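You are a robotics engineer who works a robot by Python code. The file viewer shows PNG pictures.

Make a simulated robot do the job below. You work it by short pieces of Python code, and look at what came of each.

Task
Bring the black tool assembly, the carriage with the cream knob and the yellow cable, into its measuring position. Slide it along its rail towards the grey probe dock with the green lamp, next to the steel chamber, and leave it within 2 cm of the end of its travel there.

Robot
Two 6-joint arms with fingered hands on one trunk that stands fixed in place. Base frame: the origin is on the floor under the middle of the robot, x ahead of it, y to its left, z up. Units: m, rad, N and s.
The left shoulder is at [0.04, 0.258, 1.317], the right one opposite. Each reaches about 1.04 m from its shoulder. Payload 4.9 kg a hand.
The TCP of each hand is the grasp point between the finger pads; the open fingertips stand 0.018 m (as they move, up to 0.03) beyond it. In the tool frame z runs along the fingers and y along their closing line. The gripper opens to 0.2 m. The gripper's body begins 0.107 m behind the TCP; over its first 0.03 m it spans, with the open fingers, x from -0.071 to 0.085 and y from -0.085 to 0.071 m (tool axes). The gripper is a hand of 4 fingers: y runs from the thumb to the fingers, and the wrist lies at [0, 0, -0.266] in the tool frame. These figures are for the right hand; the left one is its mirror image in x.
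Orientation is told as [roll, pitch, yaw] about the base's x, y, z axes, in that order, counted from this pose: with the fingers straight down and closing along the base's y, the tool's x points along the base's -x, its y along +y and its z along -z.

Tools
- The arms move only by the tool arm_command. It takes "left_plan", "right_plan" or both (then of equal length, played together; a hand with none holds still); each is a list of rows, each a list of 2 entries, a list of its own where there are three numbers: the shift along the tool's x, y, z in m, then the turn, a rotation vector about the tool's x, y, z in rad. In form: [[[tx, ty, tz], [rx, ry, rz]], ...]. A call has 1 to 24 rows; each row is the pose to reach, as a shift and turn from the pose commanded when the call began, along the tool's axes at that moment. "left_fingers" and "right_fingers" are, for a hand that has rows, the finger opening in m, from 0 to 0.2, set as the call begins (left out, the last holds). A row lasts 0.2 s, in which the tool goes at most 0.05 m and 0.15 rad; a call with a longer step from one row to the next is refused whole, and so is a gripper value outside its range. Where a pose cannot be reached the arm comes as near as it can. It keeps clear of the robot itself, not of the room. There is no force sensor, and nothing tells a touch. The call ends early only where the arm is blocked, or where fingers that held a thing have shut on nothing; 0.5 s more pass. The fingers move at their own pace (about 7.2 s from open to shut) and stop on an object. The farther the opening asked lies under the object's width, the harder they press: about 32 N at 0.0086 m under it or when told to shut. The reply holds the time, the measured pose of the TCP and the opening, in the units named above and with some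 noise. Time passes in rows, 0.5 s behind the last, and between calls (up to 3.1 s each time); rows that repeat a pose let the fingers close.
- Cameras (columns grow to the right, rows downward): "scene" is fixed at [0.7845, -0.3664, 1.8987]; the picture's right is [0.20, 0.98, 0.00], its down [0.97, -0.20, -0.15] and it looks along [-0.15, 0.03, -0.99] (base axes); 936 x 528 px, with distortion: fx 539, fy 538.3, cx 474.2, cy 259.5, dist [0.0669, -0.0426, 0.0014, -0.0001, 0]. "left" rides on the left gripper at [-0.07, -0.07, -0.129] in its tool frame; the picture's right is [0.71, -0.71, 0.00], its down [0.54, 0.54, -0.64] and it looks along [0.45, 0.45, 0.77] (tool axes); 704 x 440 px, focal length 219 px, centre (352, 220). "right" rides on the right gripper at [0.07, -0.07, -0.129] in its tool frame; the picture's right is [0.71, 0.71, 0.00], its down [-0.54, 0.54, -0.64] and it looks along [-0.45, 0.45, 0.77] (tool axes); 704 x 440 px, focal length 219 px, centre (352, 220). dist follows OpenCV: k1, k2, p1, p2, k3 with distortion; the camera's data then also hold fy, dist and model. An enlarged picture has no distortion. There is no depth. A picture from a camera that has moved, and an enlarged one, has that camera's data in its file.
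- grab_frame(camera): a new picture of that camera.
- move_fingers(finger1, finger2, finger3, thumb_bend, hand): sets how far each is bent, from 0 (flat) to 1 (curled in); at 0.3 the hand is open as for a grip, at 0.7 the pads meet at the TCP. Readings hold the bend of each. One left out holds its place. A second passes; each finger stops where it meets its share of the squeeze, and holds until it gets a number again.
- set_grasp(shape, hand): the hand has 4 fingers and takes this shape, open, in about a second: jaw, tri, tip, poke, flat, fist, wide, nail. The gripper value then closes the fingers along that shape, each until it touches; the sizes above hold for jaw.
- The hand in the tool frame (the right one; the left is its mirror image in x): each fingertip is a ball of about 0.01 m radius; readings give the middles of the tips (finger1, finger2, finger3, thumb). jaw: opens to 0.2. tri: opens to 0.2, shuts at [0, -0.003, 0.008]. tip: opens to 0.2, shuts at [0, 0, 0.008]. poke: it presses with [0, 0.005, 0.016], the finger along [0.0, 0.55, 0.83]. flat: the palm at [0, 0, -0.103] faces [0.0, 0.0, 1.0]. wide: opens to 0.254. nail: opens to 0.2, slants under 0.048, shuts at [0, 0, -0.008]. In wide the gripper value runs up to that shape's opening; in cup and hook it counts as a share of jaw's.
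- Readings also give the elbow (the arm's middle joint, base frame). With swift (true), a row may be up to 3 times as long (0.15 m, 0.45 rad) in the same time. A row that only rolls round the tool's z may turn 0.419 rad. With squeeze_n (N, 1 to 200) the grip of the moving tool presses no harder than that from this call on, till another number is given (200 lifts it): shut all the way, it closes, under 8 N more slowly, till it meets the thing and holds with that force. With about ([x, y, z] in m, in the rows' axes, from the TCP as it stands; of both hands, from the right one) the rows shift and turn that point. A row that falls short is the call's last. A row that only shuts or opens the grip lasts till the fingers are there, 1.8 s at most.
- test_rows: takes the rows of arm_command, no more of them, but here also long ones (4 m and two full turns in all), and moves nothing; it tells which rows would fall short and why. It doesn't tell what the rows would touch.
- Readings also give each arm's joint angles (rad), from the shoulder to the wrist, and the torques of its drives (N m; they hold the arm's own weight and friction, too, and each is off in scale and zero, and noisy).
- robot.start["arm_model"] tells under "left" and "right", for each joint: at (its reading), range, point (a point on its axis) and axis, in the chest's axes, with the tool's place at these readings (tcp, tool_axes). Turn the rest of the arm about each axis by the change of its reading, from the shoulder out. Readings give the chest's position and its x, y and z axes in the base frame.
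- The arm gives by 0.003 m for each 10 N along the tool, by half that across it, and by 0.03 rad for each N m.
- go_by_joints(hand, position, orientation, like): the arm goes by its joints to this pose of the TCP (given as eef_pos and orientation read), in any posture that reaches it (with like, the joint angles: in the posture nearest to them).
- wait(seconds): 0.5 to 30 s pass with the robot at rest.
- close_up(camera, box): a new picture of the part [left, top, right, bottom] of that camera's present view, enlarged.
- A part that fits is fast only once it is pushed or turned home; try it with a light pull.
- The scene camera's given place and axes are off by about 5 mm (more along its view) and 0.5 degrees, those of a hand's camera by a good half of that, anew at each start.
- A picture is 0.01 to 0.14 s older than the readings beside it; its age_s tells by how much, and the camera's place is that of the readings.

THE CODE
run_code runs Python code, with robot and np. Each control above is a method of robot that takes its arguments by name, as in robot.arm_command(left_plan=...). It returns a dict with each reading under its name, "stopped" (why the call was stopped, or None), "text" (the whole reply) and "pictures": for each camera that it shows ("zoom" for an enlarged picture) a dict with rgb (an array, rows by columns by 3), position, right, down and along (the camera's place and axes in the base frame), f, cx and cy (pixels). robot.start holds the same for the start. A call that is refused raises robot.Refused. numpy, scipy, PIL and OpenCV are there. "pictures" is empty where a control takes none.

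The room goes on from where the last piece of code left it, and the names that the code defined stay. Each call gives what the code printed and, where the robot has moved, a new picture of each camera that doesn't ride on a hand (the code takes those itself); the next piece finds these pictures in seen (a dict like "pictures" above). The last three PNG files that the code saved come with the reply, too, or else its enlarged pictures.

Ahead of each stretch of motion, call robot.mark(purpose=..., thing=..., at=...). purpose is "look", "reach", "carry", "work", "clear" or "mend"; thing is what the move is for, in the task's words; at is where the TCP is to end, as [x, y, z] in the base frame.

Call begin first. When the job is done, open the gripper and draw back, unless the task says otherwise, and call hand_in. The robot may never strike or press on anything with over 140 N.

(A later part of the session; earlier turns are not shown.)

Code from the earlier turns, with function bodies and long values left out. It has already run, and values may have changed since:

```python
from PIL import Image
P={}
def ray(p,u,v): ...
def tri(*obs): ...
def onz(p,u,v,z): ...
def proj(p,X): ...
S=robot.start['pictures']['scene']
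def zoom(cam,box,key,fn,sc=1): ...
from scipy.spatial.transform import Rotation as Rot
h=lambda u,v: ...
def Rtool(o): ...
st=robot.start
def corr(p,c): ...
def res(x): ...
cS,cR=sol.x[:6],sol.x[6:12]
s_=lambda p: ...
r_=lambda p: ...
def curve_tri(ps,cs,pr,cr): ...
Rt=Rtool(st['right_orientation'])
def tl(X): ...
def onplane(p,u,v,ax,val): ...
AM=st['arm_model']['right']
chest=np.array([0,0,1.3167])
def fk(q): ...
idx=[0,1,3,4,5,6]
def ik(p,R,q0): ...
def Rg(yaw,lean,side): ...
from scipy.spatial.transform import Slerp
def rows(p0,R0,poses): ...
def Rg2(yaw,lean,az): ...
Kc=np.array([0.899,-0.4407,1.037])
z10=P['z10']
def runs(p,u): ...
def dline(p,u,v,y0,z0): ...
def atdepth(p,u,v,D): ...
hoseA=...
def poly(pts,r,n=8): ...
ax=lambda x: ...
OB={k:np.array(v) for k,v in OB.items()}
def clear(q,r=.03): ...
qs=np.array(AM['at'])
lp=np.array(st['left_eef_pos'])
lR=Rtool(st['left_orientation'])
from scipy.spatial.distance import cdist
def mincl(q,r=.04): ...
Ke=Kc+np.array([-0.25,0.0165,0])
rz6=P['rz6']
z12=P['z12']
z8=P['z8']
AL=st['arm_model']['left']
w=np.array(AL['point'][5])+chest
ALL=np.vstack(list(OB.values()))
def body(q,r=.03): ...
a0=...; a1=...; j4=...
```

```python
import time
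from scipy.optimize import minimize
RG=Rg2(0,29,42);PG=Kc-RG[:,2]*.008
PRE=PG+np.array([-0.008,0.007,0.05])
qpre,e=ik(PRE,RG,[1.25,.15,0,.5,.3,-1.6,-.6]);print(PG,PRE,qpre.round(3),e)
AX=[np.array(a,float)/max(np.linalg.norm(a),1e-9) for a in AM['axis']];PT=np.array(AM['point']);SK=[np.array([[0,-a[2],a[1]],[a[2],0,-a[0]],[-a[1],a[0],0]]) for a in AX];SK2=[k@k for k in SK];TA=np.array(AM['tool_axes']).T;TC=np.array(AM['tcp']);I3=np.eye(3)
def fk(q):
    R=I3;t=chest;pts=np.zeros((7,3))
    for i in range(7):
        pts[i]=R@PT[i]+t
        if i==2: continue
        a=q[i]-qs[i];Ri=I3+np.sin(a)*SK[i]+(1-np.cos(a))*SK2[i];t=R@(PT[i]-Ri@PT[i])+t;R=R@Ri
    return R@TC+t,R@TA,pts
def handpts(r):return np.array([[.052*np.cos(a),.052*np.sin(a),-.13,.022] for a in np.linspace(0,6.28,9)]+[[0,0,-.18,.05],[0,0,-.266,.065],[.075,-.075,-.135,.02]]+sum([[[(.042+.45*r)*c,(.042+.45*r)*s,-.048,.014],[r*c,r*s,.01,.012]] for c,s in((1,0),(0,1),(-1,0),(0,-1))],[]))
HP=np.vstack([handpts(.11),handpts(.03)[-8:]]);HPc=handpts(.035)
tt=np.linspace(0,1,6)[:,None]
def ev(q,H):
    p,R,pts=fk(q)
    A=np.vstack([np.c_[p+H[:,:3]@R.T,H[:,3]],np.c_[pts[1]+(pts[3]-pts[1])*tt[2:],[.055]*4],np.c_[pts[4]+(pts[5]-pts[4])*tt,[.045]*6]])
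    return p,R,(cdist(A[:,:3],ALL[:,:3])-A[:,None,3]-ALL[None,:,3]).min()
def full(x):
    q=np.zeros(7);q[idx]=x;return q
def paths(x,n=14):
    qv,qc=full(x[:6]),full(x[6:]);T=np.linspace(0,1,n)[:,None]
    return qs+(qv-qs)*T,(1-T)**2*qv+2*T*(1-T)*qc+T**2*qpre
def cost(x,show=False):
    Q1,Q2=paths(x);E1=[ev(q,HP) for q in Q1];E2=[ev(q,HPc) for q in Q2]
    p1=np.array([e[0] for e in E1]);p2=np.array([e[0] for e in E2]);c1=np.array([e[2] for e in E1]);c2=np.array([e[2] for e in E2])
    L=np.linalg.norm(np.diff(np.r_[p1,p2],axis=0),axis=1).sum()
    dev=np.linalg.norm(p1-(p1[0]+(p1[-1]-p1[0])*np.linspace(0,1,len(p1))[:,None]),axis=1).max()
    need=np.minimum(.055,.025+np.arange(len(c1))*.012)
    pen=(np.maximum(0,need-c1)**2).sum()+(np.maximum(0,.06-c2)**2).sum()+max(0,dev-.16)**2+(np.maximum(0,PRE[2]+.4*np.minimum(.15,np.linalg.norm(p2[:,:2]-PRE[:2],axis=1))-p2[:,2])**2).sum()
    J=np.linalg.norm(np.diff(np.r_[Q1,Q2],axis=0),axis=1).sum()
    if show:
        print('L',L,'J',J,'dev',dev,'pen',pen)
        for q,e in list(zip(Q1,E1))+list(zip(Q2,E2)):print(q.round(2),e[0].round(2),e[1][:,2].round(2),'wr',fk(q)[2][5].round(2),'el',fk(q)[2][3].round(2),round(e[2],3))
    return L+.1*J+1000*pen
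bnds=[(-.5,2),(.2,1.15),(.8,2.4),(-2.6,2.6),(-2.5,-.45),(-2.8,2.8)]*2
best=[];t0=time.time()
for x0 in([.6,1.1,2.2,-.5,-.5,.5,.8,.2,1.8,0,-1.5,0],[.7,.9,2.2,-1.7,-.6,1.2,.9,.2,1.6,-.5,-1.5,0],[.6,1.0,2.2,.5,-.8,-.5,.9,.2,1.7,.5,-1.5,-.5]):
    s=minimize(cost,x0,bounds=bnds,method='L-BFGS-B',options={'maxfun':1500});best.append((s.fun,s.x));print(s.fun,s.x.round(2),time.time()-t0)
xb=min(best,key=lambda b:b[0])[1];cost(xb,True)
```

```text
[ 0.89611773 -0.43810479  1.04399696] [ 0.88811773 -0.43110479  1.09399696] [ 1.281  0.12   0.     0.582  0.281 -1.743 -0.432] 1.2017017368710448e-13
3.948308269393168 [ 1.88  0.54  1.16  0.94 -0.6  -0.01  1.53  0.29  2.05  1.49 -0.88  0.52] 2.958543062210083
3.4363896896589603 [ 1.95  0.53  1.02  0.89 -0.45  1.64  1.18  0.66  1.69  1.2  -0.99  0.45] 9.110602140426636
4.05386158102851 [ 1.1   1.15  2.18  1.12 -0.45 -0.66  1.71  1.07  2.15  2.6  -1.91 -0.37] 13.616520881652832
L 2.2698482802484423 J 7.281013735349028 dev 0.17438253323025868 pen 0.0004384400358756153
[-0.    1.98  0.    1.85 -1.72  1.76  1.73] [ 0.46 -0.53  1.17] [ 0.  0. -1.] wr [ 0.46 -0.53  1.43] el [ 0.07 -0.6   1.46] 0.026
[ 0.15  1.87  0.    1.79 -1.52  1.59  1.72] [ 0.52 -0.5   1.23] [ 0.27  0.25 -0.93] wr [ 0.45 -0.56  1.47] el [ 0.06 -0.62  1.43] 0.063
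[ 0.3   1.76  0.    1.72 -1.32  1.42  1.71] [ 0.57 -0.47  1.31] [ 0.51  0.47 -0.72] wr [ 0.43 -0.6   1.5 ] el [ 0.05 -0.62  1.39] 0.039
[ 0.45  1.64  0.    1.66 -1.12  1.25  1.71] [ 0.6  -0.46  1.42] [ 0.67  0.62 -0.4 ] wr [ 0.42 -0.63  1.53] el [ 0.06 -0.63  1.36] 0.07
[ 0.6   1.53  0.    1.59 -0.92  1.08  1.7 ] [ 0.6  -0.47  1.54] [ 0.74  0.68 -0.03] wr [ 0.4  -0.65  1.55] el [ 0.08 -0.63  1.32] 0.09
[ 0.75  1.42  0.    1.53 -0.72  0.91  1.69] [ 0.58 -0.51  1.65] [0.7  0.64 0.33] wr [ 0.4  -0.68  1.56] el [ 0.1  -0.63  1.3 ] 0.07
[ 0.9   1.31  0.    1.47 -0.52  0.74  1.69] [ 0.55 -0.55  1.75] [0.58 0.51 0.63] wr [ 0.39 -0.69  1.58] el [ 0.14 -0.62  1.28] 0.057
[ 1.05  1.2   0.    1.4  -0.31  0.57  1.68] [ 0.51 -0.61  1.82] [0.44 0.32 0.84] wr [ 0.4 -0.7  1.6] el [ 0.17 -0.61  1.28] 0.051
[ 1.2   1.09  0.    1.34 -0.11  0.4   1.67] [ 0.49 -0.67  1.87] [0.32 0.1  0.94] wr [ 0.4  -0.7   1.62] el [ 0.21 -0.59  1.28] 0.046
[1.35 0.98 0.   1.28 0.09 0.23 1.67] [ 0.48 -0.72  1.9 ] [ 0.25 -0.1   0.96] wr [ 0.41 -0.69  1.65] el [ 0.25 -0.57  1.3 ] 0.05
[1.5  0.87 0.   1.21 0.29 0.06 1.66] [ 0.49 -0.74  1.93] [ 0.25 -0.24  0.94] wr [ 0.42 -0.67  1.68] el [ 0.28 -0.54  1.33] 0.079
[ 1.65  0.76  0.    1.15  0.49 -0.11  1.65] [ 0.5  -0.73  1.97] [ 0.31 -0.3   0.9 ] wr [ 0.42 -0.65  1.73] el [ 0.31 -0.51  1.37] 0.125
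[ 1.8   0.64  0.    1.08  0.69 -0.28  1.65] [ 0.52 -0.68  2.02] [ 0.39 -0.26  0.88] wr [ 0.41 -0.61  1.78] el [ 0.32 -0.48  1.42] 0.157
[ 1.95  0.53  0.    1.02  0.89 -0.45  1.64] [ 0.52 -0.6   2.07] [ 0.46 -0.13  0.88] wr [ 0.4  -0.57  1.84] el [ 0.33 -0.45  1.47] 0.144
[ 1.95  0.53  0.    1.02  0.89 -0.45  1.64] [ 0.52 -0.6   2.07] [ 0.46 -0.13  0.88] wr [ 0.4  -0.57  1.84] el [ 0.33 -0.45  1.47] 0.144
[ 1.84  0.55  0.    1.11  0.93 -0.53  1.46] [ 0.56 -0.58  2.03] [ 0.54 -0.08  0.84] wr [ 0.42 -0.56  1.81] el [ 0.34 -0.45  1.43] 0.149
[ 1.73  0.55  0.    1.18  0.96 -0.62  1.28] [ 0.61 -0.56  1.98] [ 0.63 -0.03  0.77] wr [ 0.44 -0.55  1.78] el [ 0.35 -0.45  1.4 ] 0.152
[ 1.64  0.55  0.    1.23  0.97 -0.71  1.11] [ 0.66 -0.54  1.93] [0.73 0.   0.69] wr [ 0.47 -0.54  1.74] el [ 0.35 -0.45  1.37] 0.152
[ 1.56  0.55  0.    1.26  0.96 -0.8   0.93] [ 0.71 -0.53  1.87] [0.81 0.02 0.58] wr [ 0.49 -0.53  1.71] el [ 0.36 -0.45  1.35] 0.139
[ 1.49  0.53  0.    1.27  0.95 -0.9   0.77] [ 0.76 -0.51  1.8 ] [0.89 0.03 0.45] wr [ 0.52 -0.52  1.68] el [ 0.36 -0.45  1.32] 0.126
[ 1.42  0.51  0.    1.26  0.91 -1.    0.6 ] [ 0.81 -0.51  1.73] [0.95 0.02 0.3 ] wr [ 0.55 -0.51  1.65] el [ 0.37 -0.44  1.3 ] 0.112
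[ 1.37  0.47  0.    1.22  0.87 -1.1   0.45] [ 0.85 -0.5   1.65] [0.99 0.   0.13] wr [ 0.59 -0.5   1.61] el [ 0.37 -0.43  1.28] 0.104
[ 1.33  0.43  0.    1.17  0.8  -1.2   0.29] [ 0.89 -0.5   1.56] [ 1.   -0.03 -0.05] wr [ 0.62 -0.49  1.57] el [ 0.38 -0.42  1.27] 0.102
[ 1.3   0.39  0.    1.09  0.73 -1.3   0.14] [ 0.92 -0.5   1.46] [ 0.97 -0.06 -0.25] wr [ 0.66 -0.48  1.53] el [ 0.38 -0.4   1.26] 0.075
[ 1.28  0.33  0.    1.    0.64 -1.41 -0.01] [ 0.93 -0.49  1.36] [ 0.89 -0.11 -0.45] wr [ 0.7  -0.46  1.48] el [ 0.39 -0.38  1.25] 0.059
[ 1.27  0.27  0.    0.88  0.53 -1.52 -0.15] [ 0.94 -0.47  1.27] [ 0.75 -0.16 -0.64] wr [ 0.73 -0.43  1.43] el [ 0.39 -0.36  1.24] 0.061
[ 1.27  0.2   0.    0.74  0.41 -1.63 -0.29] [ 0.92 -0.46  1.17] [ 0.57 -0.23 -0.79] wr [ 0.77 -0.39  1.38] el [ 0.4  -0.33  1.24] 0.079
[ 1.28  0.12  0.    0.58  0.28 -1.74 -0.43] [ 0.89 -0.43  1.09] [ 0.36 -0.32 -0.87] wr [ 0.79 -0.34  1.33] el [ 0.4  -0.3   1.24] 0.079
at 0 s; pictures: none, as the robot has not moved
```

```python
def segdev(p):
    d=p[-1]-p[0];t=np.clip((p-p[0])@d/(d@d),0,1);return np.linalg.norm(p-p[0]-t[:,None]*d,axis=1).max()
def paths(x,n=10,mode=2):
    T=np.linspace(0,1,n)[:,None];V=[qs]+[full(v) for v in x.reshape(-1,6)]
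    Q=[a+(b-a)*T for a,b in zip(V[:-2],V[1:-1])]
    return Q+[(1-T)**2*V[-2]+2*T*(1-T)*V[-1]+T**2*qpre]
def cost(x,show=False):
    Qs=paths(x);pen=0;L=0;J=0;s0=0
    for k,Q in enumerate(Qs):
        E=[ev(q,HP if k==0 else HPc) for q in Q];p=np.array([e[0] for e in E]);c=np.array([e[2] for e in E])
        dl=np.r_[0,np.cumsum(np.linalg.norm(np.diff(p,axis=0),axis=1))]
        need=np.minimum(.055,.024+(L+dl)*.3);L+=dl[-1];J+=np.linalg.norm(np.diff(Q,axis=0),axis=1).sum()
        pen+=(np.maximum(0,need-c)**2).sum()
        if k<len(Qs)-1: pen+=max(0,segdev(p)-.165)**2+max(0,min(p[0,2],p[-1,2])-.02-p[:,2].min())**2
        pen+=(np.maximum(0,PRE[2]+.4*np.minimum(.15,np.linalg.norm(p[:,:2]-PRE[:2],axis=1))-p[:,2])**2).sum()
        if show:
            print('seg',k,'dev',segdev(p).round(3),'L',L,'J',J,pen)
            for q,e in zip(Q,E):print(q.round(2),e[0].round(2),e[1][:,2].round(2),'wr',fk(q)[2][5].round(2),'el',fk(q)[2][3].round(2),round(e[2],3))
    return L+.1*J+1000*pen
bfree=[(-.8,2),(.2,2.4),(.8,2.4),(-2.7,2.7),(-2.5,2.5),(-2.8,2.8)];bdone=[(-.5,2),(.1,1.2),(.6,2.4),(-2.6,2.6),(-2.5,-.45),(-2.8,2.8)]
rng=np.random.default_rng(0);t0=time.time();B1=[];B2=[]
for i in range(5):
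    x0=np.array([.6,1.1,2.2,-.5,-.5,.5,.8,.2,1.8,0,-1.5,0])+rng.normal(size=12)*np.array([.2,.1,.15,1,.1,.3]*2)
    s=minimize(cost,x0,bounds=bdone*2,method='SLSQP',options={'maxiter':80});B1.append((s.fun,s.x));print(1,round(s.fun,3),s.x.round(2),round(time.time()-t0))
for i in range(5):
    x0=np.array([.3,1.6,2.2,-1.5,.5,1.2,.6,1.0,2.2,0,-.5,.5,.8,.2,1.8,0,-1.5,0])+rng.normal(size=18)*np.array([.15,.1,.1,.4,.1,.3]*3)
    s=minimize(cost,x0,bounds=bfree+bdone*2,method='SLSQP',options={'maxiter':80});B2.append((s.fun,s.x));print(2,round(s.fun,3),s.x.round(2),round(time.time()-t0))
x1=min(B1,key=lambda b:b[0])[1];x2=min(B2,key=lambda b:b[0])[1];cost(x1,True);cost(x2,True)
```

```text
1 2.456 [ 1.36  1.01  1.5   1.44 -1.49 -0.09  1.58  0.34  1.19  1.06 -2.31 -0.2 ] 9
1 2.456 [ 1.35  1.01  1.49  1.45 -1.5  -0.05  1.58  0.38  1.23  1.11 -2.27 -0.05] 11
1 2.457 [ 1.36  1.01  1.51  1.44 -1.49 -0.1   1.58  0.45  1.36  1.23 -2.32 -0.12] 14
2 2.468 [ 0.58  2.01  2.16  0.6  -0.21 -0.65  1.08  1.2   2.13  1.11 -1.27 -0.68
  1.67  0.99  1.86  2.6  -2.22 -0.44] 21
2 2.266 [ 0.19  1.76  1.38 -0.4   1.54  1.29  1.08  1.2   1.8   1.09 -1.12  0.43
  1.85  0.77  1.5   2.05 -2.48  0.26] 27
2 2.348 [ 0.55  1.78  1.95  0.53 -0.26  0.11  1.08  1.2   1.93  1.18 -1.22 -0.01
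  1.76  0.87  1.53  2.44 -2.37  0.02] 34
2 2.277 [ 0.44  1.64  1.44 -0.19  0.89  1.06  1.08  1.2   1.76  0.94 -1.    0.43
  1.87  0.74  1.56  1.86 -2.43  0.14] 42
2 2.271 [ 0.35  1.72  1.39 -0.32  1.2   1.03  1.08  1.2   1.78  0.95 -1.    0.37
  1.86  0.77  1.57  1.92 -2.4   0.24] 49
seg 0 dev 0.166 L 1.008427763817803 J 5.174818661837312 4.455546077603829e-06
[-0.    1.98  0.    1.85 -1.72  1.76  1.73] [ 0.46 -0.53  1.17] [ 0.  0. -1.] wr [ 0.46 -0.53  1.43] el [ 0.07 -0.6   1.46] 0.026
[ 0.15  1.87  0.    1.81 -1.37  1.4   1.53] [ 0.55 -0.46  1.24] [ 0.38  0.35 -0.86] wr [ 0.45 -0.55  1.47] el [ 0.06 -0.61  1.43] 0.053
[ 0.3   1.76  0.    1.77 -1.02  1.03  1.32] [ 0.61 -0.43  1.38] [ 0.67  0.57 -0.47] wr [ 0.43 -0.58  1.5 ] el [ 0.05 -0.62  1.39] 0.059
[ 0.45  1.65  0.    1.73 -0.67  0.67  1.12] [ 0.63 -0.44  1.54] [0.81 0.59 0.05] wr [ 0.42 -0.6   1.53] el [ 0.06 -0.63  1.36] 0.111
[ 0.6   1.55  0.    1.69 -0.31  0.31  0.92] [ 0.61 -0.51  1.68] [0.79 0.38 0.48] wr [ 0.4  -0.61  1.55] el [ 0.07 -0.63  1.33] 0.093
[ 0.75  1.44  0.    1.65  0.04 -0.05  0.72] [ 0.58 -0.62  1.76] [0.73 0.04 0.69] wr [ 0.39 -0.63  1.58] el [ 0.1  -0.63  1.3 ] 0.074
[ 0.9   1.33  0.    1.62  0.39 -0.41  0.52] [ 0.57 -0.7   1.77] [ 0.72 -0.26  0.65] wr [ 0.38 -0.63  1.6 ] el [ 0.13 -0.62  1.29] 0.06
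[ 1.05  1.22  0.    1.58  0.74 -0.77  0.31] [ 0.59 -0.74  1.74] [ 0.81 -0.38  0.45] wr [ 0.37 -0.64  1.62] el [ 0.17 -0.61  1.28] 0.055
[ 1.2   1.11  0.    1.54  1.09 -1.13  0.11] [ 0.61 -0.71  1.71] [ 0.93 -0.28  0.23] wr [ 0.37 -0.63  1.65] el [ 0.21 -0.59  1.29] 0.054
[ 1.36  1.01  0.    1.5   1.44 -1.49 -0.09] [ 0.62 -0.63  1.7 ] [ 1.   -0.01  0.06] wr [ 0.36 -0.63  1.68] el [ 0.24 -0.57  1.31] 0.055
seg 1 dev 0.095 L 1.7332838697789503 J 7.174592209550811 4.913653387299828e-06
[ 1.36  1.01  0.    1.5   1.44 -1.49 -0.09] [ 0.62 -0.63  1.7 ] [ 1.   -0.01  0.06] wr [ 0.36 -0.63  1.68] el [ 0.24 -0.57  1.31] 0.055
[ 1.4   0.86  0.    1.43  1.35 -1.66 -0.11] [ 0.67 -0.62  1.66] [ 1.   -0.02 -0.08] wr [ 0.41 -0.61  1.68] el [ 0.28 -0.54  1.31] 0.054
[ 1.43  0.73  0.    1.35  1.25 -1.79 -0.14] [ 0.72 -0.6   1.61] [ 0.97 -0.04 -0.22] wr [ 0.46 -0.59  1.67] el [ 0.32 -0.51  1.31] 0.072
[ 1.45  0.61  0.    1.26  1.14 -1.88 -0.17] [ 0.76 -0.57  1.56] [ 0.93 -0.05 -0.36] wr [ 0.52 -0.56  1.66] el [ 0.35 -0.47  1.31] 0.088
[ 1.45  0.5   0.    1.16  1.02 -1.95 -0.21] [ 0.8  -0.55  1.51] [ 0.87 -0.07 -0.5 ] wr [ 0.57 -0.53  1.64] el [ 0.37 -0.44  1.31] 0.055
[ 1.44  0.4   0.    1.06  0.89 -1.97 -0.25] [ 0.84 -0.52  1.44] [ 0.78 -0.1  -0.62] wr [ 0.63 -0.49  1.61] el [ 0.38 -0.4   1.31] 0.055
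[ 1.42  0.32  0.    0.95  0.76 -1.97 -0.29] [ 0.86 -0.49  1.37] [ 0.68 -0.14 -0.72] wr [ 0.68 -0.45  1.56] el [ 0.4  -0.37  1.3 ] 0.055
[ 1.39  0.24  0.    0.84  0.61 -1.93 -0.33] [ 0.88 -0.47  1.29] [ 0.57 -0.19 -0.8 ] wr [ 0.73 -0.42  1.5 ] el [ 0.4  -0.35  1.28] 0.066
[ 1.34  0.17  0.    0.71  0.45 -1.85 -0.38] [ 0.89 -0.45  1.2 ] [ 0.46 -0.25 -0.85] wr [ 0.77 -0.38  1.42] el [ 0.41 -0.32  1.26] 0.077
[ 1.28  0.12  0.    0.58  0.28 -1.74 -0.43] [ 0.89 -0.43  1.09] [ 0.36 -0.32 -0.87] wr [ 0.79 -0.34  1.33] el [ 0.4  -0.3   1.24] 0.079
seg 0 dev 0.062 L 0.3554301493110808 J 1.5121703550813044 2.868644659890357e-07
[-0.    1.98  0.    1.85 -1.72  1.76  1.73] [ 0.46 -0.53  1.17] [ 0.  0. -1.] wr [ 0.46 -0.53  1.43] el [ 0.07 -0.6   1.46] 0.026
[ 0.02  1.95  0.    1.8  -1.57  1.73  1.68] [ 0.47 -0.51  1.18] [ 0.03  0.16 -0.99] wr [ 0.47 -0.55  1.44] el [ 0.07 -0.6   1.46] 0.032
[ 0.04  1.93  0.    1.75 -1.43  1.71  1.63] [ 0.49 -0.49  1.2 ] [ 0.08  0.31 -0.95] wr [ 0.47 -0.57  1.45] el [ 0.07 -0.61  1.45] 0.05
[ 0.06  1.9   0.    1.69 -1.28  1.68  1.58] [ 0.5  -0.47  1.23] [ 0.13  0.46 -0.88] wr [ 0.46 -0.6   1.46] el [ 0.07 -0.61  1.44] 0.051
[ 0.08  1.88  0.    1.64 -1.14  1.66  1.53] [ 0.51 -0.46  1.26] [ 0.19  0.59 -0.79] wr [ 0.46 -0.62  1.47] el [ 0.06 -0.61  1.43] 0.055
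[ 0.1   1.86  0.    1.59 -0.99  1.63  1.48] [ 0.53 -0.45  1.3 ] [ 0.26  0.7  -0.67] wr [ 0.46 -0.64  1.47] el [ 0.06 -0.62  1.42] 0.067
[ 0.13  1.83  0.    1.54 -0.84  1.61  1.43] [ 0.54 -0.45  1.34] [ 0.32  0.78 -0.53] wr [ 0.45 -0.66  1.48] el [ 0.06 -0.62  1.42] 0.055
[ 0.15  1.81  0.    1.49 -0.7   1.59  1.38] [ 0.55 -0.46  1.38] [ 0.38  0.85 -0.38] wr [ 0.45 -0.69  1.48] el [ 0.06 -0.62  1.41] 0.055
[ 0.17  1.78  0.    1.43 -0.55  1.56  1.34] [ 0.55 -0.47  1.43] [ 0.43  0.88 -0.21] wr [ 0.44 -0.71  1.48] el [ 0.06 -0.62  1.4 ] 0.075
[ 0.19  1.76  0.    1.38 -0.4   1.54  1.29] [ 0.56 -0.49  1.47] [ 0.47  0.88 -0.03] wr [ 0.43 -0.73  1.48] el [ 0.06 -0.62  1.39] 0.094
seg 1 dev 0.045 L 0.7238339323992138 J 4.868841221922235 9.338862173696575e-07
[ 0.19  1.76  0.    1.38 -0.4   1.54  1.29] [ 0.56 -0.49  1.47] [ 0.47  0.88 -0.03] wr [ 0.43 -0.73  1.48] el [ 0.06 -0.62  1.39] 0.105
[ 0.29  1.7   0.    1.43 -0.24  1.24  1.19] [ 0.58 -0.51  1.54] [0.59 0.79 0.17] wr [ 0.43 -0.72  1.49] el [ 0.06 -0.63  1.37] 0.118
[ 0.39  1.63  0.    1.47 -0.07  0.95  1.1 ] [ 0.6  -0.53  1.6 ] [0.66 0.65 0.37] wr [ 0.42 -0.7   1.5 ] el [ 0.06 -0.63  1.35] 0.106
[0.49 1.57 0.   1.52 0.09 0.65 1.  ] [ 0.61 -0.56  1.66] [0.71 0.47 0.53] wr [ 0.42 -0.68  1.52] el [ 0.07 -0.63  1.33] 0.095
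[0.59 1.51 0.   1.57 0.26 0.36 0.91] [ 0.61 -0.59  1.7 ] [0.73 0.27 0.63] wr [ 0.41 -0.67  1.53] el [ 0.08 -0.63  1.32] 0.085
[0.69 1.45 0.   1.61 0.43 0.06 0.81] [ 0.6  -0.62  1.73] [0.75 0.09 0.66] wr [ 0.4  -0.64  1.55] el [ 0.09 -0.63  1.3 ] 0.073
[ 0.78  1.39  0.    1.66  0.59 -0.23  0.72] [ 0.6  -0.64  1.74] [ 0.78 -0.07  0.62] wr [ 0.39 -0.62  1.57] el [ 0.11 -0.62  1.29] 0.063
[ 0.88  1.32  0.    1.7   0.76 -0.53  0.62] [ 0.6  -0.64  1.74] [ 0.83 -0.16  0.53] wr [ 0.38 -0.6   1.6 ] el [ 0.13 -0.62  1.28] 0.058
[ 0.98  1.26  0.    1.75  0.92 -0.82  0.53] [ 0.6  -0.63  1.73] [ 0.89 -0.2   0.41] wr [ 0.36 -0.58  1.62] el [ 0.15 -0.61  1.28] 0.055
[ 1.08  1.2   0.    1.8   1.09 -1.12  0.43] [ 0.59 -0.6   1.72] [ 0.94 -0.19  0.28] wr [ 0.34 -0.55  1.64] el [ 0.17 -0.61  1.28] 0.054
seg 2 dev 0.105 L 1.481525465010591 J 7.808475902233257 3.207656873376725e-06
[ 1.08  1.2   0.    1.8   1.09 -1.12  0.43] [ 0.59 -0.6   1.72] [ 0.94 -0.19  0.28] wr [ 0.34 -0.55  1.64] el [ 0.17 -0.61  1.28] 0.054
[ 1.24  1.1   0.    1.72  1.27 -1.39  0.39] [ 0.59 -0.61  1.71] [ 0.98 -0.15  0.15] wr [ 0.33 -0.57  1.67] el [ 0.21 -0.59  1.29] 0.055
[ 1.36  1.    0.    1.63  1.38 -1.62  0.33] [ 0.6  -0.6   1.71] [ 1.   -0.09  0.04] wr [ 0.33 -0.58  1.7 ] el [ 0.24 -0.57  1.31] 0.054
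[ 1.45  0.89  0.    1.53  1.42 -1.79  0.26] [ 0.62 -0.59  1.69] [ 1.   -0.03 -0.07] wr [ 0.36 -0.59  1.71] el [ 0.28 -0.55  1.32] 0.066
[ 1.5   0.77  0.    1.41  1.4  -1.92  0.18] [ 0.66 -0.58  1.66] [ 0.98  0.02 -0.19] wr [ 0.4  -0.59  1.71] el [ 0.31 -0.52  1.33] 0.086
[ 1.52  0.65  0.    1.27  1.31 -1.99  0.08] [ 0.72 -0.57  1.61] [ 0.95  0.03 -0.32] wr [ 0.47 -0.57  1.7 ] el [ 0.34 -0.49  1.34] 0.109
[ 1.51  0.53  0.    1.12  1.16 -2.   -0.03] [ 0.79 -0.54  1.54] [ 0.87  0.02 -0.49] wr [ 0.56 -0.55  1.67] el [ 0.36 -0.45  1.33] 0.082
[ 1.47  0.4   0.    0.96  0.93 -1.97 -0.15] [ 0.85 -0.51  1.42] [ 0.75 -0.04 -0.66] wr [ 0.65 -0.5   1.6 ] el [ 0.39 -0.4   1.31] 0.055
[ 1.39  0.26  0.    0.78  0.64 -1.88 -0.29] [ 0.89 -0.47  1.27] [ 0.57 -0.15 -0.81] wr [ 0.74 -0.43  1.48] el [ 0.4  -0.35  1.28] 0.058
[ 1.28  0.12  0.    0.58  0.28 -1.74 -0.43] [ 0.89 -0.43  1.09] [ 0.36 -0.32 -0.87] wr [ 0.79 -0.34  1.33] el [ 0.4  -0.3   1.24] 0.079
at 0 s; pictures: none, as the robot has not moved
```

```python
OB['fitt']=np.array(poly([[.3,-.505,1.1],[.3,-.5,1.125]],.015,3)+poly([[.25,-.54,1.1],[.25,-.54,1.145]],.03,3)+poly([[.2,-.53,1.12],[0,-.52,1.12]],.05,5))
OB['scam']=np.array([[.7845,-.3664,1.92,.12]])
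ALL=np.vstack(list(OB.values()))
b1=[(-.8,2),(1.86,2.4),(.8,2.4),(-2.7,2.7),(.5,2.5),(-2.8,2.8)]
out=[]
for f,x0 in sorted(B2,key=lambda b:b[0])[:4]:
    s=minimize(cost,x0,bounds=b1+bdone*2,method='SLSQP',options={'maxiter':80});out.append((s.fun,s.x));print(round(s.fun,3),s.x.round(2))
x2=min(out,key=lambda b:b[0])[1];cost(x2,True)
for k,Q in enumerate(paths(x2,60)):
    c=[(clear(q,.11 if k==0 else .035)[0],i) for i,q in enumerate(Q)]
    w={}
    for i,q in enumerate(Q):
        for a,A in body(q,.11 if k==0 else .035).items():
            for b,Bo in OB.items():
                if b=='trunk' and a=='upper':continue
                v=(cdist(A[:,:3],Bo[:,:3])-A[:,None,3]-Bo[None,:,3]).min()
                if v<w.get(b,(9,))[0]:w[b]=(round(float(v),3),a,i)
    print(k,w)
```

```text
2.159 [ 0.15  1.86  1.42 -0.47  1.49  1.18  0.98  1.2   1.84  1.   -1.04  0.39
  1.7   0.7   1.65  1.83 -2.31  0.2 ]
2.158 [ 0.18  1.86  1.41 -0.36  1.32  1.09  0.98  1.2   1.83  0.96 -1.01  0.31
  1.72  0.68  1.67  1.75 -2.34  0.07]
2.158 [ 0.18  1.86  1.41 -0.36  1.32  1.09  0.98  1.2   1.83  0.96 -1.01  0.32
  1.72  0.68  1.67  1.74 -2.35  0.07]
2.158 [ 0.18  1.86  1.41 -0.36  1.32  1.09  0.98  1.2   1.83  0.96 -1.01  0.32
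  1.72  0.67  1.67  1.74 -2.35  0.07]
seg 0 dev 0.061 L 0.3800990658041261 J 1.6433734318564956 1.684968075271011e-07
[-0.    1.98  0.    1.85 -1.72  1.76  1.73] [ 0.46 -0.53  1.17] [ 0.  0. -1.] wr [ 0.46 -0.53  1.43] el [ 0.07 -0.6   1.46] 0.026
[ 0.02  1.96  0.    1.8  -1.57  1.71  1.66] [ 0.48 -0.51  1.18] [ 0.05  0.15 -0.99] wr [ 0.47 -0.55  1.44] el [ 0.07 -0.6   1.46] 0.032
[ 0.04  1.95  0.    1.75 -1.42  1.66  1.59] [ 0.49 -0.49  1.2 ] [ 0.11  0.29 -0.95] wr [ 0.46 -0.57  1.46] el [ 0.07 -0.6   1.46] 0.053
[ 0.06  1.94  0.    1.7  -1.27  1.61  1.51] [ 0.51 -0.48  1.23] [ 0.18  0.42 -0.89] wr [ 0.46 -0.59  1.47] el [ 0.06 -0.61  1.45] 0.053
[ 0.08  1.93  0.    1.66 -1.12  1.56  1.44] [ 0.53 -0.47  1.27] [ 0.26  0.53 -0.81] wr [ 0.46 -0.61  1.48] el [ 0.06 -0.61  1.45] 0.055
[ 0.1   1.91  0.    1.61 -0.96  1.51  1.37] [ 0.55 -0.46  1.3 ] [ 0.34  0.63 -0.7 ] wr [ 0.46 -0.63  1.49] el [ 0.06 -0.61  1.44] 0.056
[ 0.12  1.9   0.    1.56 -0.81  1.46  1.3 ] [ 0.56 -0.46  1.35] [ 0.41  0.71 -0.57] wr [ 0.45 -0.65  1.5 ] el [ 0.06 -0.61  1.44] 0.055
[ 0.14  1.89  0.    1.51 -0.66  1.41  1.23] [ 0.57 -0.47  1.39] [ 0.49  0.76 -0.43] wr [ 0.44 -0.67  1.51] el [ 0.06 -0.61  1.44] 0.068
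[ 0.16  1.87  0.    1.46 -0.51  1.36  1.16] [ 0.58 -0.48  1.44] [ 0.55  0.79 -0.28] wr [ 0.44 -0.69  1.52] el [ 0.05 -0.61  1.43] 0.061
[ 0.18  1.86  0.    1.41 -0.36  1.32  1.09] [ 0.59 -0.5   1.49] [ 0.61  0.79 -0.12] wr [ 0.43 -0.71  1.52] el [ 0.05 -0.62  1.43] 0.055
seg 1 dev 0.04 L 0.6898036801091322 J 4.641320032541967 1.1998592179983125e-06
[ 0.18  1.86  0.    1.41 -0.36  1.32  1.09] [ 0.59 -0.5   1.49] [ 0.61  0.79 -0.12] wr [ 0.43 -0.71  1.52] el [ 0.05 -0.62  1.43] 0.102
[ 0.27  1.79  0.    1.46 -0.21  1.06  1.  ] [ 0.61 -0.51  1.55] [0.7  0.71 0.1 ] wr [ 0.42 -0.7   1.52] el [ 0.05 -0.62  1.4 ] 0.118
[ 0.36  1.71  0.    1.51 -0.06  0.8   0.92] [ 0.62 -0.53  1.6 ] [0.76 0.58 0.29] wr [ 0.42 -0.69  1.53] el [ 0.05 -0.63  1.38] 0.126
[0.45 1.64 0.   1.55 0.08 0.54 0.83] [ 0.62 -0.56  1.65] [0.78 0.43 0.45] wr [ 0.41 -0.67  1.53] el [ 0.06 -0.63  1.35] 0.118
[0.54 1.57 0.   1.6  0.23 0.28 0.75] [ 0.62 -0.58  1.68] [0.79 0.26 0.56] wr [ 0.41 -0.65  1.54] el [ 0.07 -0.63  1.33] 0.105
[0.63 1.49 0.   1.64 0.38 0.03 0.66] [ 0.62 -0.61  1.71] [0.8  0.09 0.6 ] wr [ 0.41 -0.63  1.55] el [ 0.08 -0.63  1.31] 0.092
[ 0.72  1.42  0.    1.69  0.52 -0.23  0.57] [ 0.62 -0.62  1.71] [ 0.81 -0.05  0.58] wr [ 0.4  -0.61  1.56] el [ 0.1  -0.63  1.3 ] 0.078
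[ 0.81  1.35  0.    1.74  0.67 -0.49  0.49] [ 0.62 -0.63  1.71] [ 0.84 -0.14  0.52] wr [ 0.39 -0.59  1.58] el [ 0.12 -0.62  1.28] 0.067
[ 0.89  1.27  0.    1.78  0.82 -0.75  0.4 ] [ 0.62 -0.62  1.7 ] [ 0.89 -0.19  0.42] wr [ 0.38 -0.57  1.59] el [ 0.15 -0.61  1.27] 0.06
[ 0.98  1.2   0.    1.83  0.96 -1.01  0.32] [ 0.61 -0.59  1.69] [ 0.93 -0.19  0.32] wr [ 0.37 -0.54  1.61] el [ 0.17 -0.61  1.27] 0.054
seg 2 dev 0.105 L 1.4128418701995786 J 7.414629353472446 3.844764244209932e-06
[ 0.98  1.2   0.    1.83  0.96 -1.01  0.32] [ 0.61 -0.59  1.69] [ 0.93 -0.19  0.32] wr [ 0.37 -0.54  1.61] el [ 0.17 -0.61  1.27] 0.054
[ 1.13  1.08  0.    1.78  1.11 -1.28  0.26] [ 0.61 -0.59  1.69] [ 0.96 -0.19  0.2 ] wr [ 0.36 -0.54  1.64] el [ 0.21 -0.59  1.27] 0.056
[ 1.25  0.97  0.    1.71  1.2  -1.51  0.19] [ 0.63 -0.59  1.69] [ 0.98 -0.15  0.09] wr [ 0.36 -0.55  1.66] el [ 0.25 -0.57  1.28] 0.054
[ 1.34  0.85  0.    1.62  1.23 -1.69  0.12] [ 0.65 -0.58  1.67] [ 0.99 -0.12 -0.02] wr [ 0.39 -0.55  1.68] el [ 0.29 -0.54  1.29] 0.068
[ 1.41  0.73  0.    1.5   1.21 -1.82  0.05] [ 0.69 -0.57  1.65] [ 0.99 -0.09 -0.15] wr [ 0.43 -0.55  1.69] el [ 0.32 -0.51  1.3 ] 0.091
[ 1.44  0.61  0.    1.37  1.14 -1.9  -0.04] [ 0.74 -0.55  1.6 ] [ 0.95 -0.07 -0.29] wr [ 0.49 -0.54  1.68] el [ 0.35 -0.47  1.31] 0.118
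[ 1.44  0.49  0.    1.2   1.01 -1.93 -0.13] [ 0.8  -0.53  1.52] [ 0.88 -0.08 -0.46] wr [ 0.57 -0.51  1.64] el [ 0.37 -0.43  1.31] 0.074
[ 1.42  0.37  0.    1.02  0.82 -1.92 -0.22] [ 0.86 -0.51  1.41] [ 0.76 -0.11 -0.64] wr [ 0.66 -0.48  1.58] el [ 0.39 -0.39  1.3 ] 0.055
[ 1.36  0.24  0.    0.81  0.58 -1.85 -0.32] [ 0.89 -0.47  1.27] [ 0.58 -0.19 -0.79] wr [ 0.74 -0.42  1.48] el [ 0.4  -0.35  1.27] 0.063
[ 1.28  0.12  0.    0.58  0.28 -1.74 -0.43] [ 0.89 -0.43  1.09] [ 0.36 -0.32 -0.87] wr [ 0.79 -0.34  1.33] el [ 0.4  -0.3   1.24] 0.079
0 {'hose': (0.151, 'fing', 43), 'chamber': (0.064, 'fing', 0), 'port': (0.044, 'fing', 2), 'dock': (0.078, 'fing', 0), 'gauge': (0.054, 'fing', 36), 'fitt': (0.048, 'fing', 0), 'left': (0.26, 'fing', 20), 'scam': (0.271, 'fing', 59), 'trunk': (0.39, 'fore', 0)}
1 {'hose': (0.206, 'fing', 7), 'chamber': (0.113, 'upper', 59), 'port': (0.264, 'upper', 59), 'dock': (0.344, 'upper', 59), 'gauge': (0.104, 'fing', 0), 'fitt': (0.054, 'upper', 59), 'left': (0.36, 'upper', 59), 'scam': (0.201, 'fing', 59), 'trunk': (0.403, 'fore', 0)}
2 {'hose': (0.054, 'fing', 47), 'chamber': (0.113, 'upper', 3), 'port': (0.179, 'fore', 58), 'dock': (0.138, 'fore', 59), 'gauge': (0.089, 'palm', 48), 'fitt': (0.052, 'upper', 10), 'left': (0.122, 'wrist', 59), 'scam': (0.173, 'fing', 29), 'trunk': (0.291, 'fore', 59)}
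at 0 s; pictures: none, as the robot has not moved
```

```python
cmd=[fk(qs)[0].copy(),Rot.from_matrix(fk(qs)[1]).as_matrix()]
def resample(poses,vmax=.045,wmax=.135,ease=.35,n=None):
    p=np.array([a for a,b in poses]);R=Rot.from_matrix([b for a,b in poses])
    c=np.maximum(np.linalg.norm(np.diff(p,axis=0),axis=1)/vmax,(R[1:]*R[:-1].inv()).magnitude()/wmax);s=np.r_[0,np.cumsum(c)]
    for m in range(2,200):
        k=np.arange(m);w=np.minimum(1,np.minimum(k+1,m-k)*ease)
        if w.sum()>=s[-1]:break
    u=np.minimum(np.cumsum(w)/w.sum()*s[-1],s[-1]);sl=Slerp(s,R)
    return [(np.array([np.interp(x,s,p[:,i]) for i in range(3)]),sl(x).as_matrix()) for x in u]
def show(r):
    print('t',r['time_s'],'stopped',r['stopped'])
    for k in('eef_pos','orientation','finger_gap','bend','fingertips','joint angles','joint torques','elbow'):print('  ',k,r['right_'+k])
def go(poses,**kw):
    r=robot.arm_command(right_plan=rows(cmd[0],cmd[1],poses),**kw);cmd[0],cmd[1]=poses[-1];show(r);print('   lag',(np.array(r['right_eef_pos'])-cmd[0]).round(4));return r
QA,QB,QC=paths(x2,60)
seg0=resample([fk(q)[:2] for q in QA]);print(len(seg0))
tx=robot.test_rows(right_plan=rows(cmd[0],cmd[1],seg0))['text'];print(tx)
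if 'fall short' not in tx:
    robot.mark(purpose='reach',thing='cream knob of the carriage',at=[float(v) for v in PG])
    r=go(seg0,right_fingers=0.045);print(QA[-1].round(3))
    p=robot.grab_frame(camera='right')['pictures']['right'];P['r1']=p;Image.fromarray(p['rgb']).resize((1408,880),Image.LANCZOS).save('a.png')
```

```text
14
every row is in reach
right fingertips at the last pose, as now bent (base frame): [[0.513, -0.435, 1.448], [0.567, -0.455, 1.592], [0.677, -0.548, 1.538], [0.624, -0.528, 1.394]]
t 3.3 stopped None
   eef_pos [0.5901, -0.4973, 1.4941]
   orientation [1.446, -0.421, -0.603]
   finger_gap 0.0439
   bend [0.62, 0.61, 0.61, 0.62]
   fingertips [[0.0315, 0.0002, 0.0079], [0.0, 0.0312, 0.0079], [-0.0311, 0.0003, 0.0079], [-0.0002, -0.0313, 0.0084]]
   joint angles [0.182, 1.861, 0.0, 1.412, -0.356, 1.321, 1.087]
   joint torques [12.58, 24.87, -0.95, -2.14, 1.45, -0.01, 0.16]
   elbow [0.0534, -0.6177, 1.4259]
   lag [-0.0001  0.0002  0.0002]
[ 0.183  1.86   0.     1.413 -0.358  1.316  1.089]
at 3 s; pictures: scene, a.png
```

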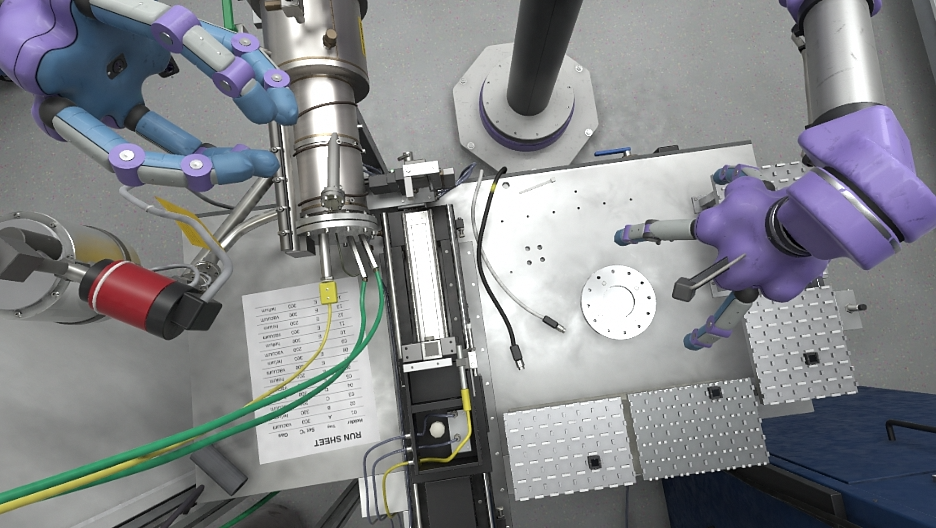

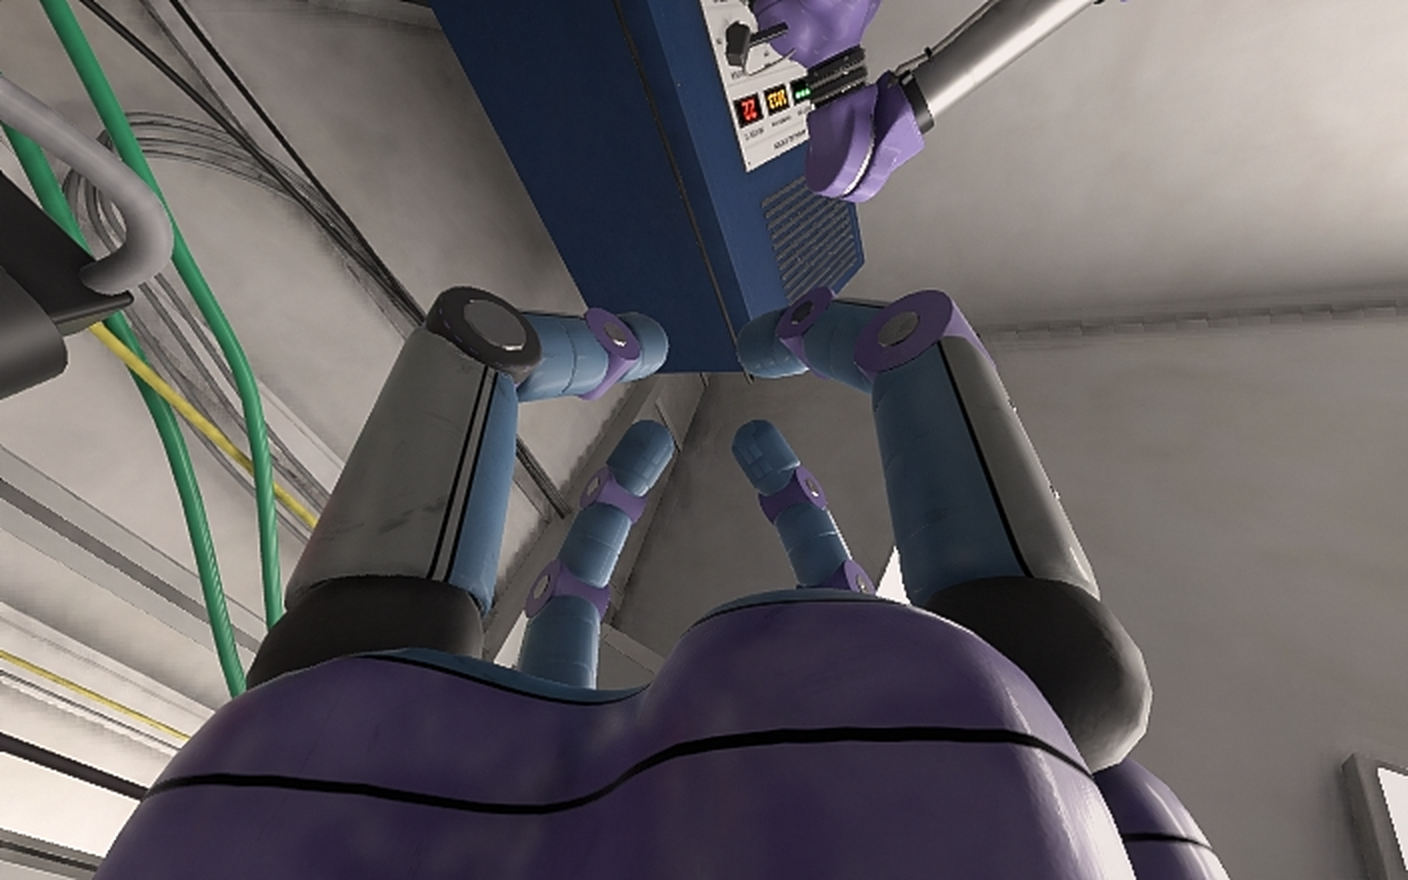

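```python
def hc(p,r):
    Rn=Rtool(r['right_orientation']);D=Rn@Rt.T;return corr(p,np.r_[D@cR[:3],D@cR[3:]])
r1=hc(P['r1'],r)
print('hose A');curve_tri(s_(S),[(300,386),(270,399),(235,414),(170,439),(90,468),(10,494)],r1,[(60,0),(130,150),(180,255),(232,365),(257,440),(268,540),(274,620)])
print('hose B');curve_tri(s_(S),[(270,414),(235,429),(170,454),(110,470)],r1,[(15,125),(70,240),(125,340),(170,430),(200,540),(225,650),(238,695)])
print('gauge corner',tri((s_(z10),620,406),(r1,*h(133,298))),tri((s_(z10),572,392),(r1,*h(95,278))))
pm,Rm,_=fk(np.array(r['right_joint angles']));print(pm,Rot.from_matrix(Rm@np.diag([-1.,1,-1])).as_euler('xyz'))
```

```text
hose A
(300, 386) (array([ 0.7893, -0.5532,  1.2957]), [0.0001, 0.0001]) 15
(270, 399) (array([ 0.7949, -0.5693,  1.3409]), [0.0001, 0.0001]) 67
(235, 414) (array([ 0.8002, -0.5849,  1.3853]), [0.0002, 0.0002]) 120
(170, 439) (array([ 0.8062, -0.6097,  1.4465]), [0.0001, 0.0001]) 194
(90, 468) (array([ 0.8113, -0.6395,  1.493 ]), [0.0001, 0.0001]) 244
(10, 494) (array([ 0.8139, -0.6646,  1.5297]), [0.0, 0.0]) 289
hose B
(270, 414) (array([ 0.811 , -0.5858,  1.308 ]), [0.0021, 0.0021]) 0
(235, 429) (array([ 0.8156, -0.6034,  1.3468]), [0.0001, 0.0001]) 49
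(170, 454) (array([ 0.8199, -0.6282,  1.415 ]), [0.0001, 0.0001]) 133
(110, 470) (array([ 0.8185, -0.649 ,  1.4581]), [0.0002, 0.0002]) 178
gauge corner (array([ 0.6991, -0.5919,  1.3859]), [0.0072, 0.0072]) (array([ 0.6911, -0.6008,  1.3825]), [0.0001, 0.0001])
[ 0.58938014 -0.49718064  1.49423896] [ 1.44477616 -0.42058847 -0.60069035]
at 3 s; pictures: none, as the robot has not moved
```

```python
hoseA=hoseA[:4]+[[.772,-.525,1.19],[.7893,-.5532,1.2957],[.8002,-.5849,1.3853],[.8062,-.6097,1.4465],[.8139,-.6646,1.5297],[.82,-.8,1.7],[.82,-.9,1.9]]
OB['hose']=np.array(poly(hoseA,.004));ALL=np.vstack(list(OB.values()))
s=minimize(lambda y:cost(np.r_[x2[:6],y]),x2[6:],bounds=bdone*2,method='SLSQP',options={'maxiter':80});x3=np.r_[x2[:6],s.x];print(s.fun,s.x.round(2))
QA,QB,QC=paths(x3,60)
cB=min(ev(q,HPc)[2] for q in QB);cC=min(ev(q,HPc)[2] for q in QC);dv=segdev(np.array([fk(q)[0] for q in QB]));print(cB,cC,dv)
def eul(R):return [float(v) for v in Rot.from_matrix(R@np.diag([-1.,1,-1])).as_euler('xyz')]
pv,Rv,_=fk(QB[-1]);print(pv,eul(Rv))
if cB>.045 and cC>.045 and dv<.12:
    r=robot.go_by_joints(hand='right',position=[float(v) for v in pv],orientation=eul(Rv),like=[float(v) for v in QB[-1]])
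    show(r);cmd=[pv,Rtool(eul(Rv))];print(r['text'][:300])
```

```text
2.1667727456294505 [ 0.98  1.2   1.86  0.98 -1.01  0.34  1.75  0.63  1.65  1.83 -2.39  0.11]
0.05387761760330871 0.050413453853686535 0.04463802091667049
[ 0.6109095  -0.57377749  1.69667681] [1.9251391226712293, -0.36364665151090203, -1.8730355096129865]
t 7.1 stopped None
   eef_pos [0.6117, -0.5751, 1.6971]
   orientation [1.929, -0.367, -1.869]
   finger_gap 0.0446
   bend [0.61, 0.61, 0.61, 0.61]
   fingertips [[0.0323, -0.0001, 0.0074], [0.0005, 0.0312, 0.008], [-0.0319, 0.0005, 0.0078], [-0.0002, -0.0313, 0.0084]]
   joint angles [0.496, 1.934, 0.0, 1.855, 0.634, -0.492, 1.126]
   joint torques [8.63, 19.37, -0.9, -4.29, -0.86, 0.15, 0.13]
   elbow [0.0043, -0.6066, 1.4508]
time_s: 7.1
left_eef_pos: [0.7345, -0.0439, 1.2093]
left_orientation: [-0.001, -0.001, -0.44]
left_finger_gap: 0.1999
left_shape: jaw
left_bend: [0.3, 0.3, 0.3, 0.3]
left_fingertips: [[-0.1101, -0.0004, 0.0085], [-0.0001, 0.1095, 0.0082], [0.1101, -0.0001, 0.0076], [0.0006, -0.1095, 0.0078]]
left_jo
at 7 s; pictures: scene
```

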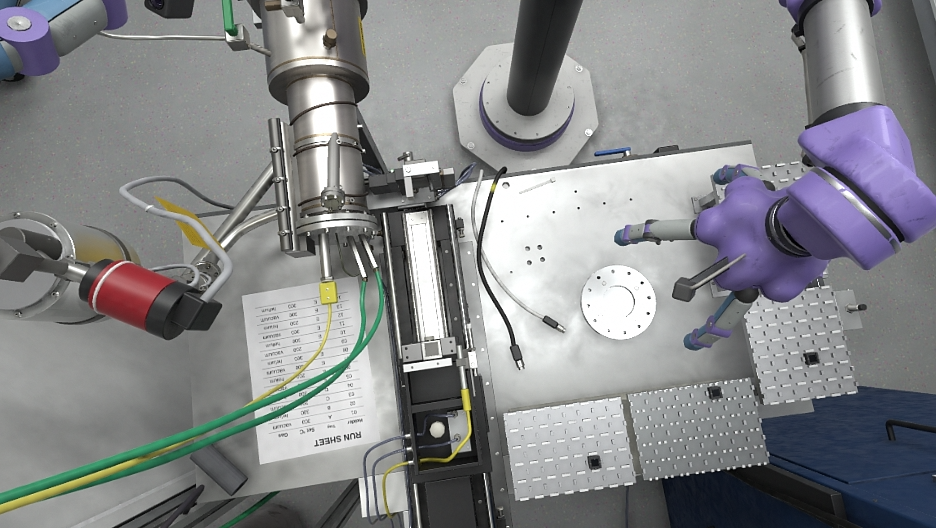

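```python
print(r['text']);rv=r
p=robot.grab_frame(camera='right')['pictures']['right'];P['r2']=p;Image.fromarray(p['rgb']).resize((1408,880),Image.LANCZOS).save('a.png');print({k:v for k,v in p.items() if k!='rgb'})
zoom('scene',[200,0,400,112],'z13','b.png')
print(QB[-1].round(3))
qn=np.array(r['right_joint angles']);print(fk(qn)[0],fk(qn)[2].round(3),fk(QB[-1])[2].round(3))
```

```text
time_s: 7.1
left_eef_pos: [0.7345, -0.0439, 1.2093]
left_orientation: [-0.001, -0.001, -0.44]
left_finger_gap: 0.1999
left_shape: jaw
left_bend: [0.3, 0.3, 0.3, 0.3]
left_fingertips: [[-0.1101, -0.0004, 0.0085], [-0.0001, 0.1095, 0.0082], [0.1101, -0.0001, 0.0076], [0.0006, -0.1095, 0.0078]]
left_joint angles: [1.674, -0.401, 0.0, 0.218, 2.274, 2.403, -2.508]
left_joint torques: [31.91, 3.98, -0.54, 14.91, -0.11, -0.13, -0.57]
left_elbow: [0.3786, 0.1133, 1.3835]
right_eef_pos: [0.6117, -0.5751, 1.6971]
right_orientation: [1.929, -0.367, -1.869]
right_finger_gap: 0.0446
right_shape: jaw
right_bend: [0.61, 0.61, 0.61, 0.61]
right_fingertips: [[0.0323, -0.0001, 0.0074], [0.0005, 0.0312, 0.008], [-0.0319, 0.0005, 0.0078], [-0.0002, -0.0313, 0.0084]]
right_joint angles: [0.496, 1.934, 0.0, 1.855, 0.634, -0.492, 1.126]
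right_joint torques: [8.63, 19.37, -0.9, -4.29, -0.86, 0.15, 0.13]
right_elbow: [0.0043, -0.6066, 1.4508]
chest position: [-0.0002, 0.0004, 1.3165]
chest axes: [[1.0, 0.0, -0.0001], [0.0, 1.0, 0.0002], [0.0001, -0.0002, 1.0]]
{'position': array([ 0.5253, -0.5217,  1.569 ]), 'right': array([0.0271, 0.9295, 0.3678]), 'down': array([-0.8763, -0.1549,  0.4561]), 'along': array([ 0.4809, -0.3346,  0.8104]), 'f': 218.9, 'cx': 352.0, 'cy': 220.0, 'age_s': 0.041}
[ 0.983  1.2    0.     1.856  0.982 -1.005  0.34 ]
[ 0.610807   -0.57335526  1.69703027] [[ 0.04  -0.182  1.317]
 [ 0.04  -0.258  1.317]
 [ 0.021 -0.363  1.352]
 [ 0.006 -0.607  1.449]
 [ 0.122 -0.603  1.51 ]
 [ 0.363 -0.532  1.61 ]
 [ 0.414 -0.541  1.628]] [[ 0.04  -0.182  1.317]
 [ 0.04  -0.258  1.317]
 [ 0.074 -0.362  1.294]
 [ 0.171 -0.606  1.269]
 [ 0.242 -0.602  1.379]
 [ 0.363 -0.531  1.61 ]
 [ 0.415 -0.54   1.628]]
at 7 s; pictures: a.png, b.png
```

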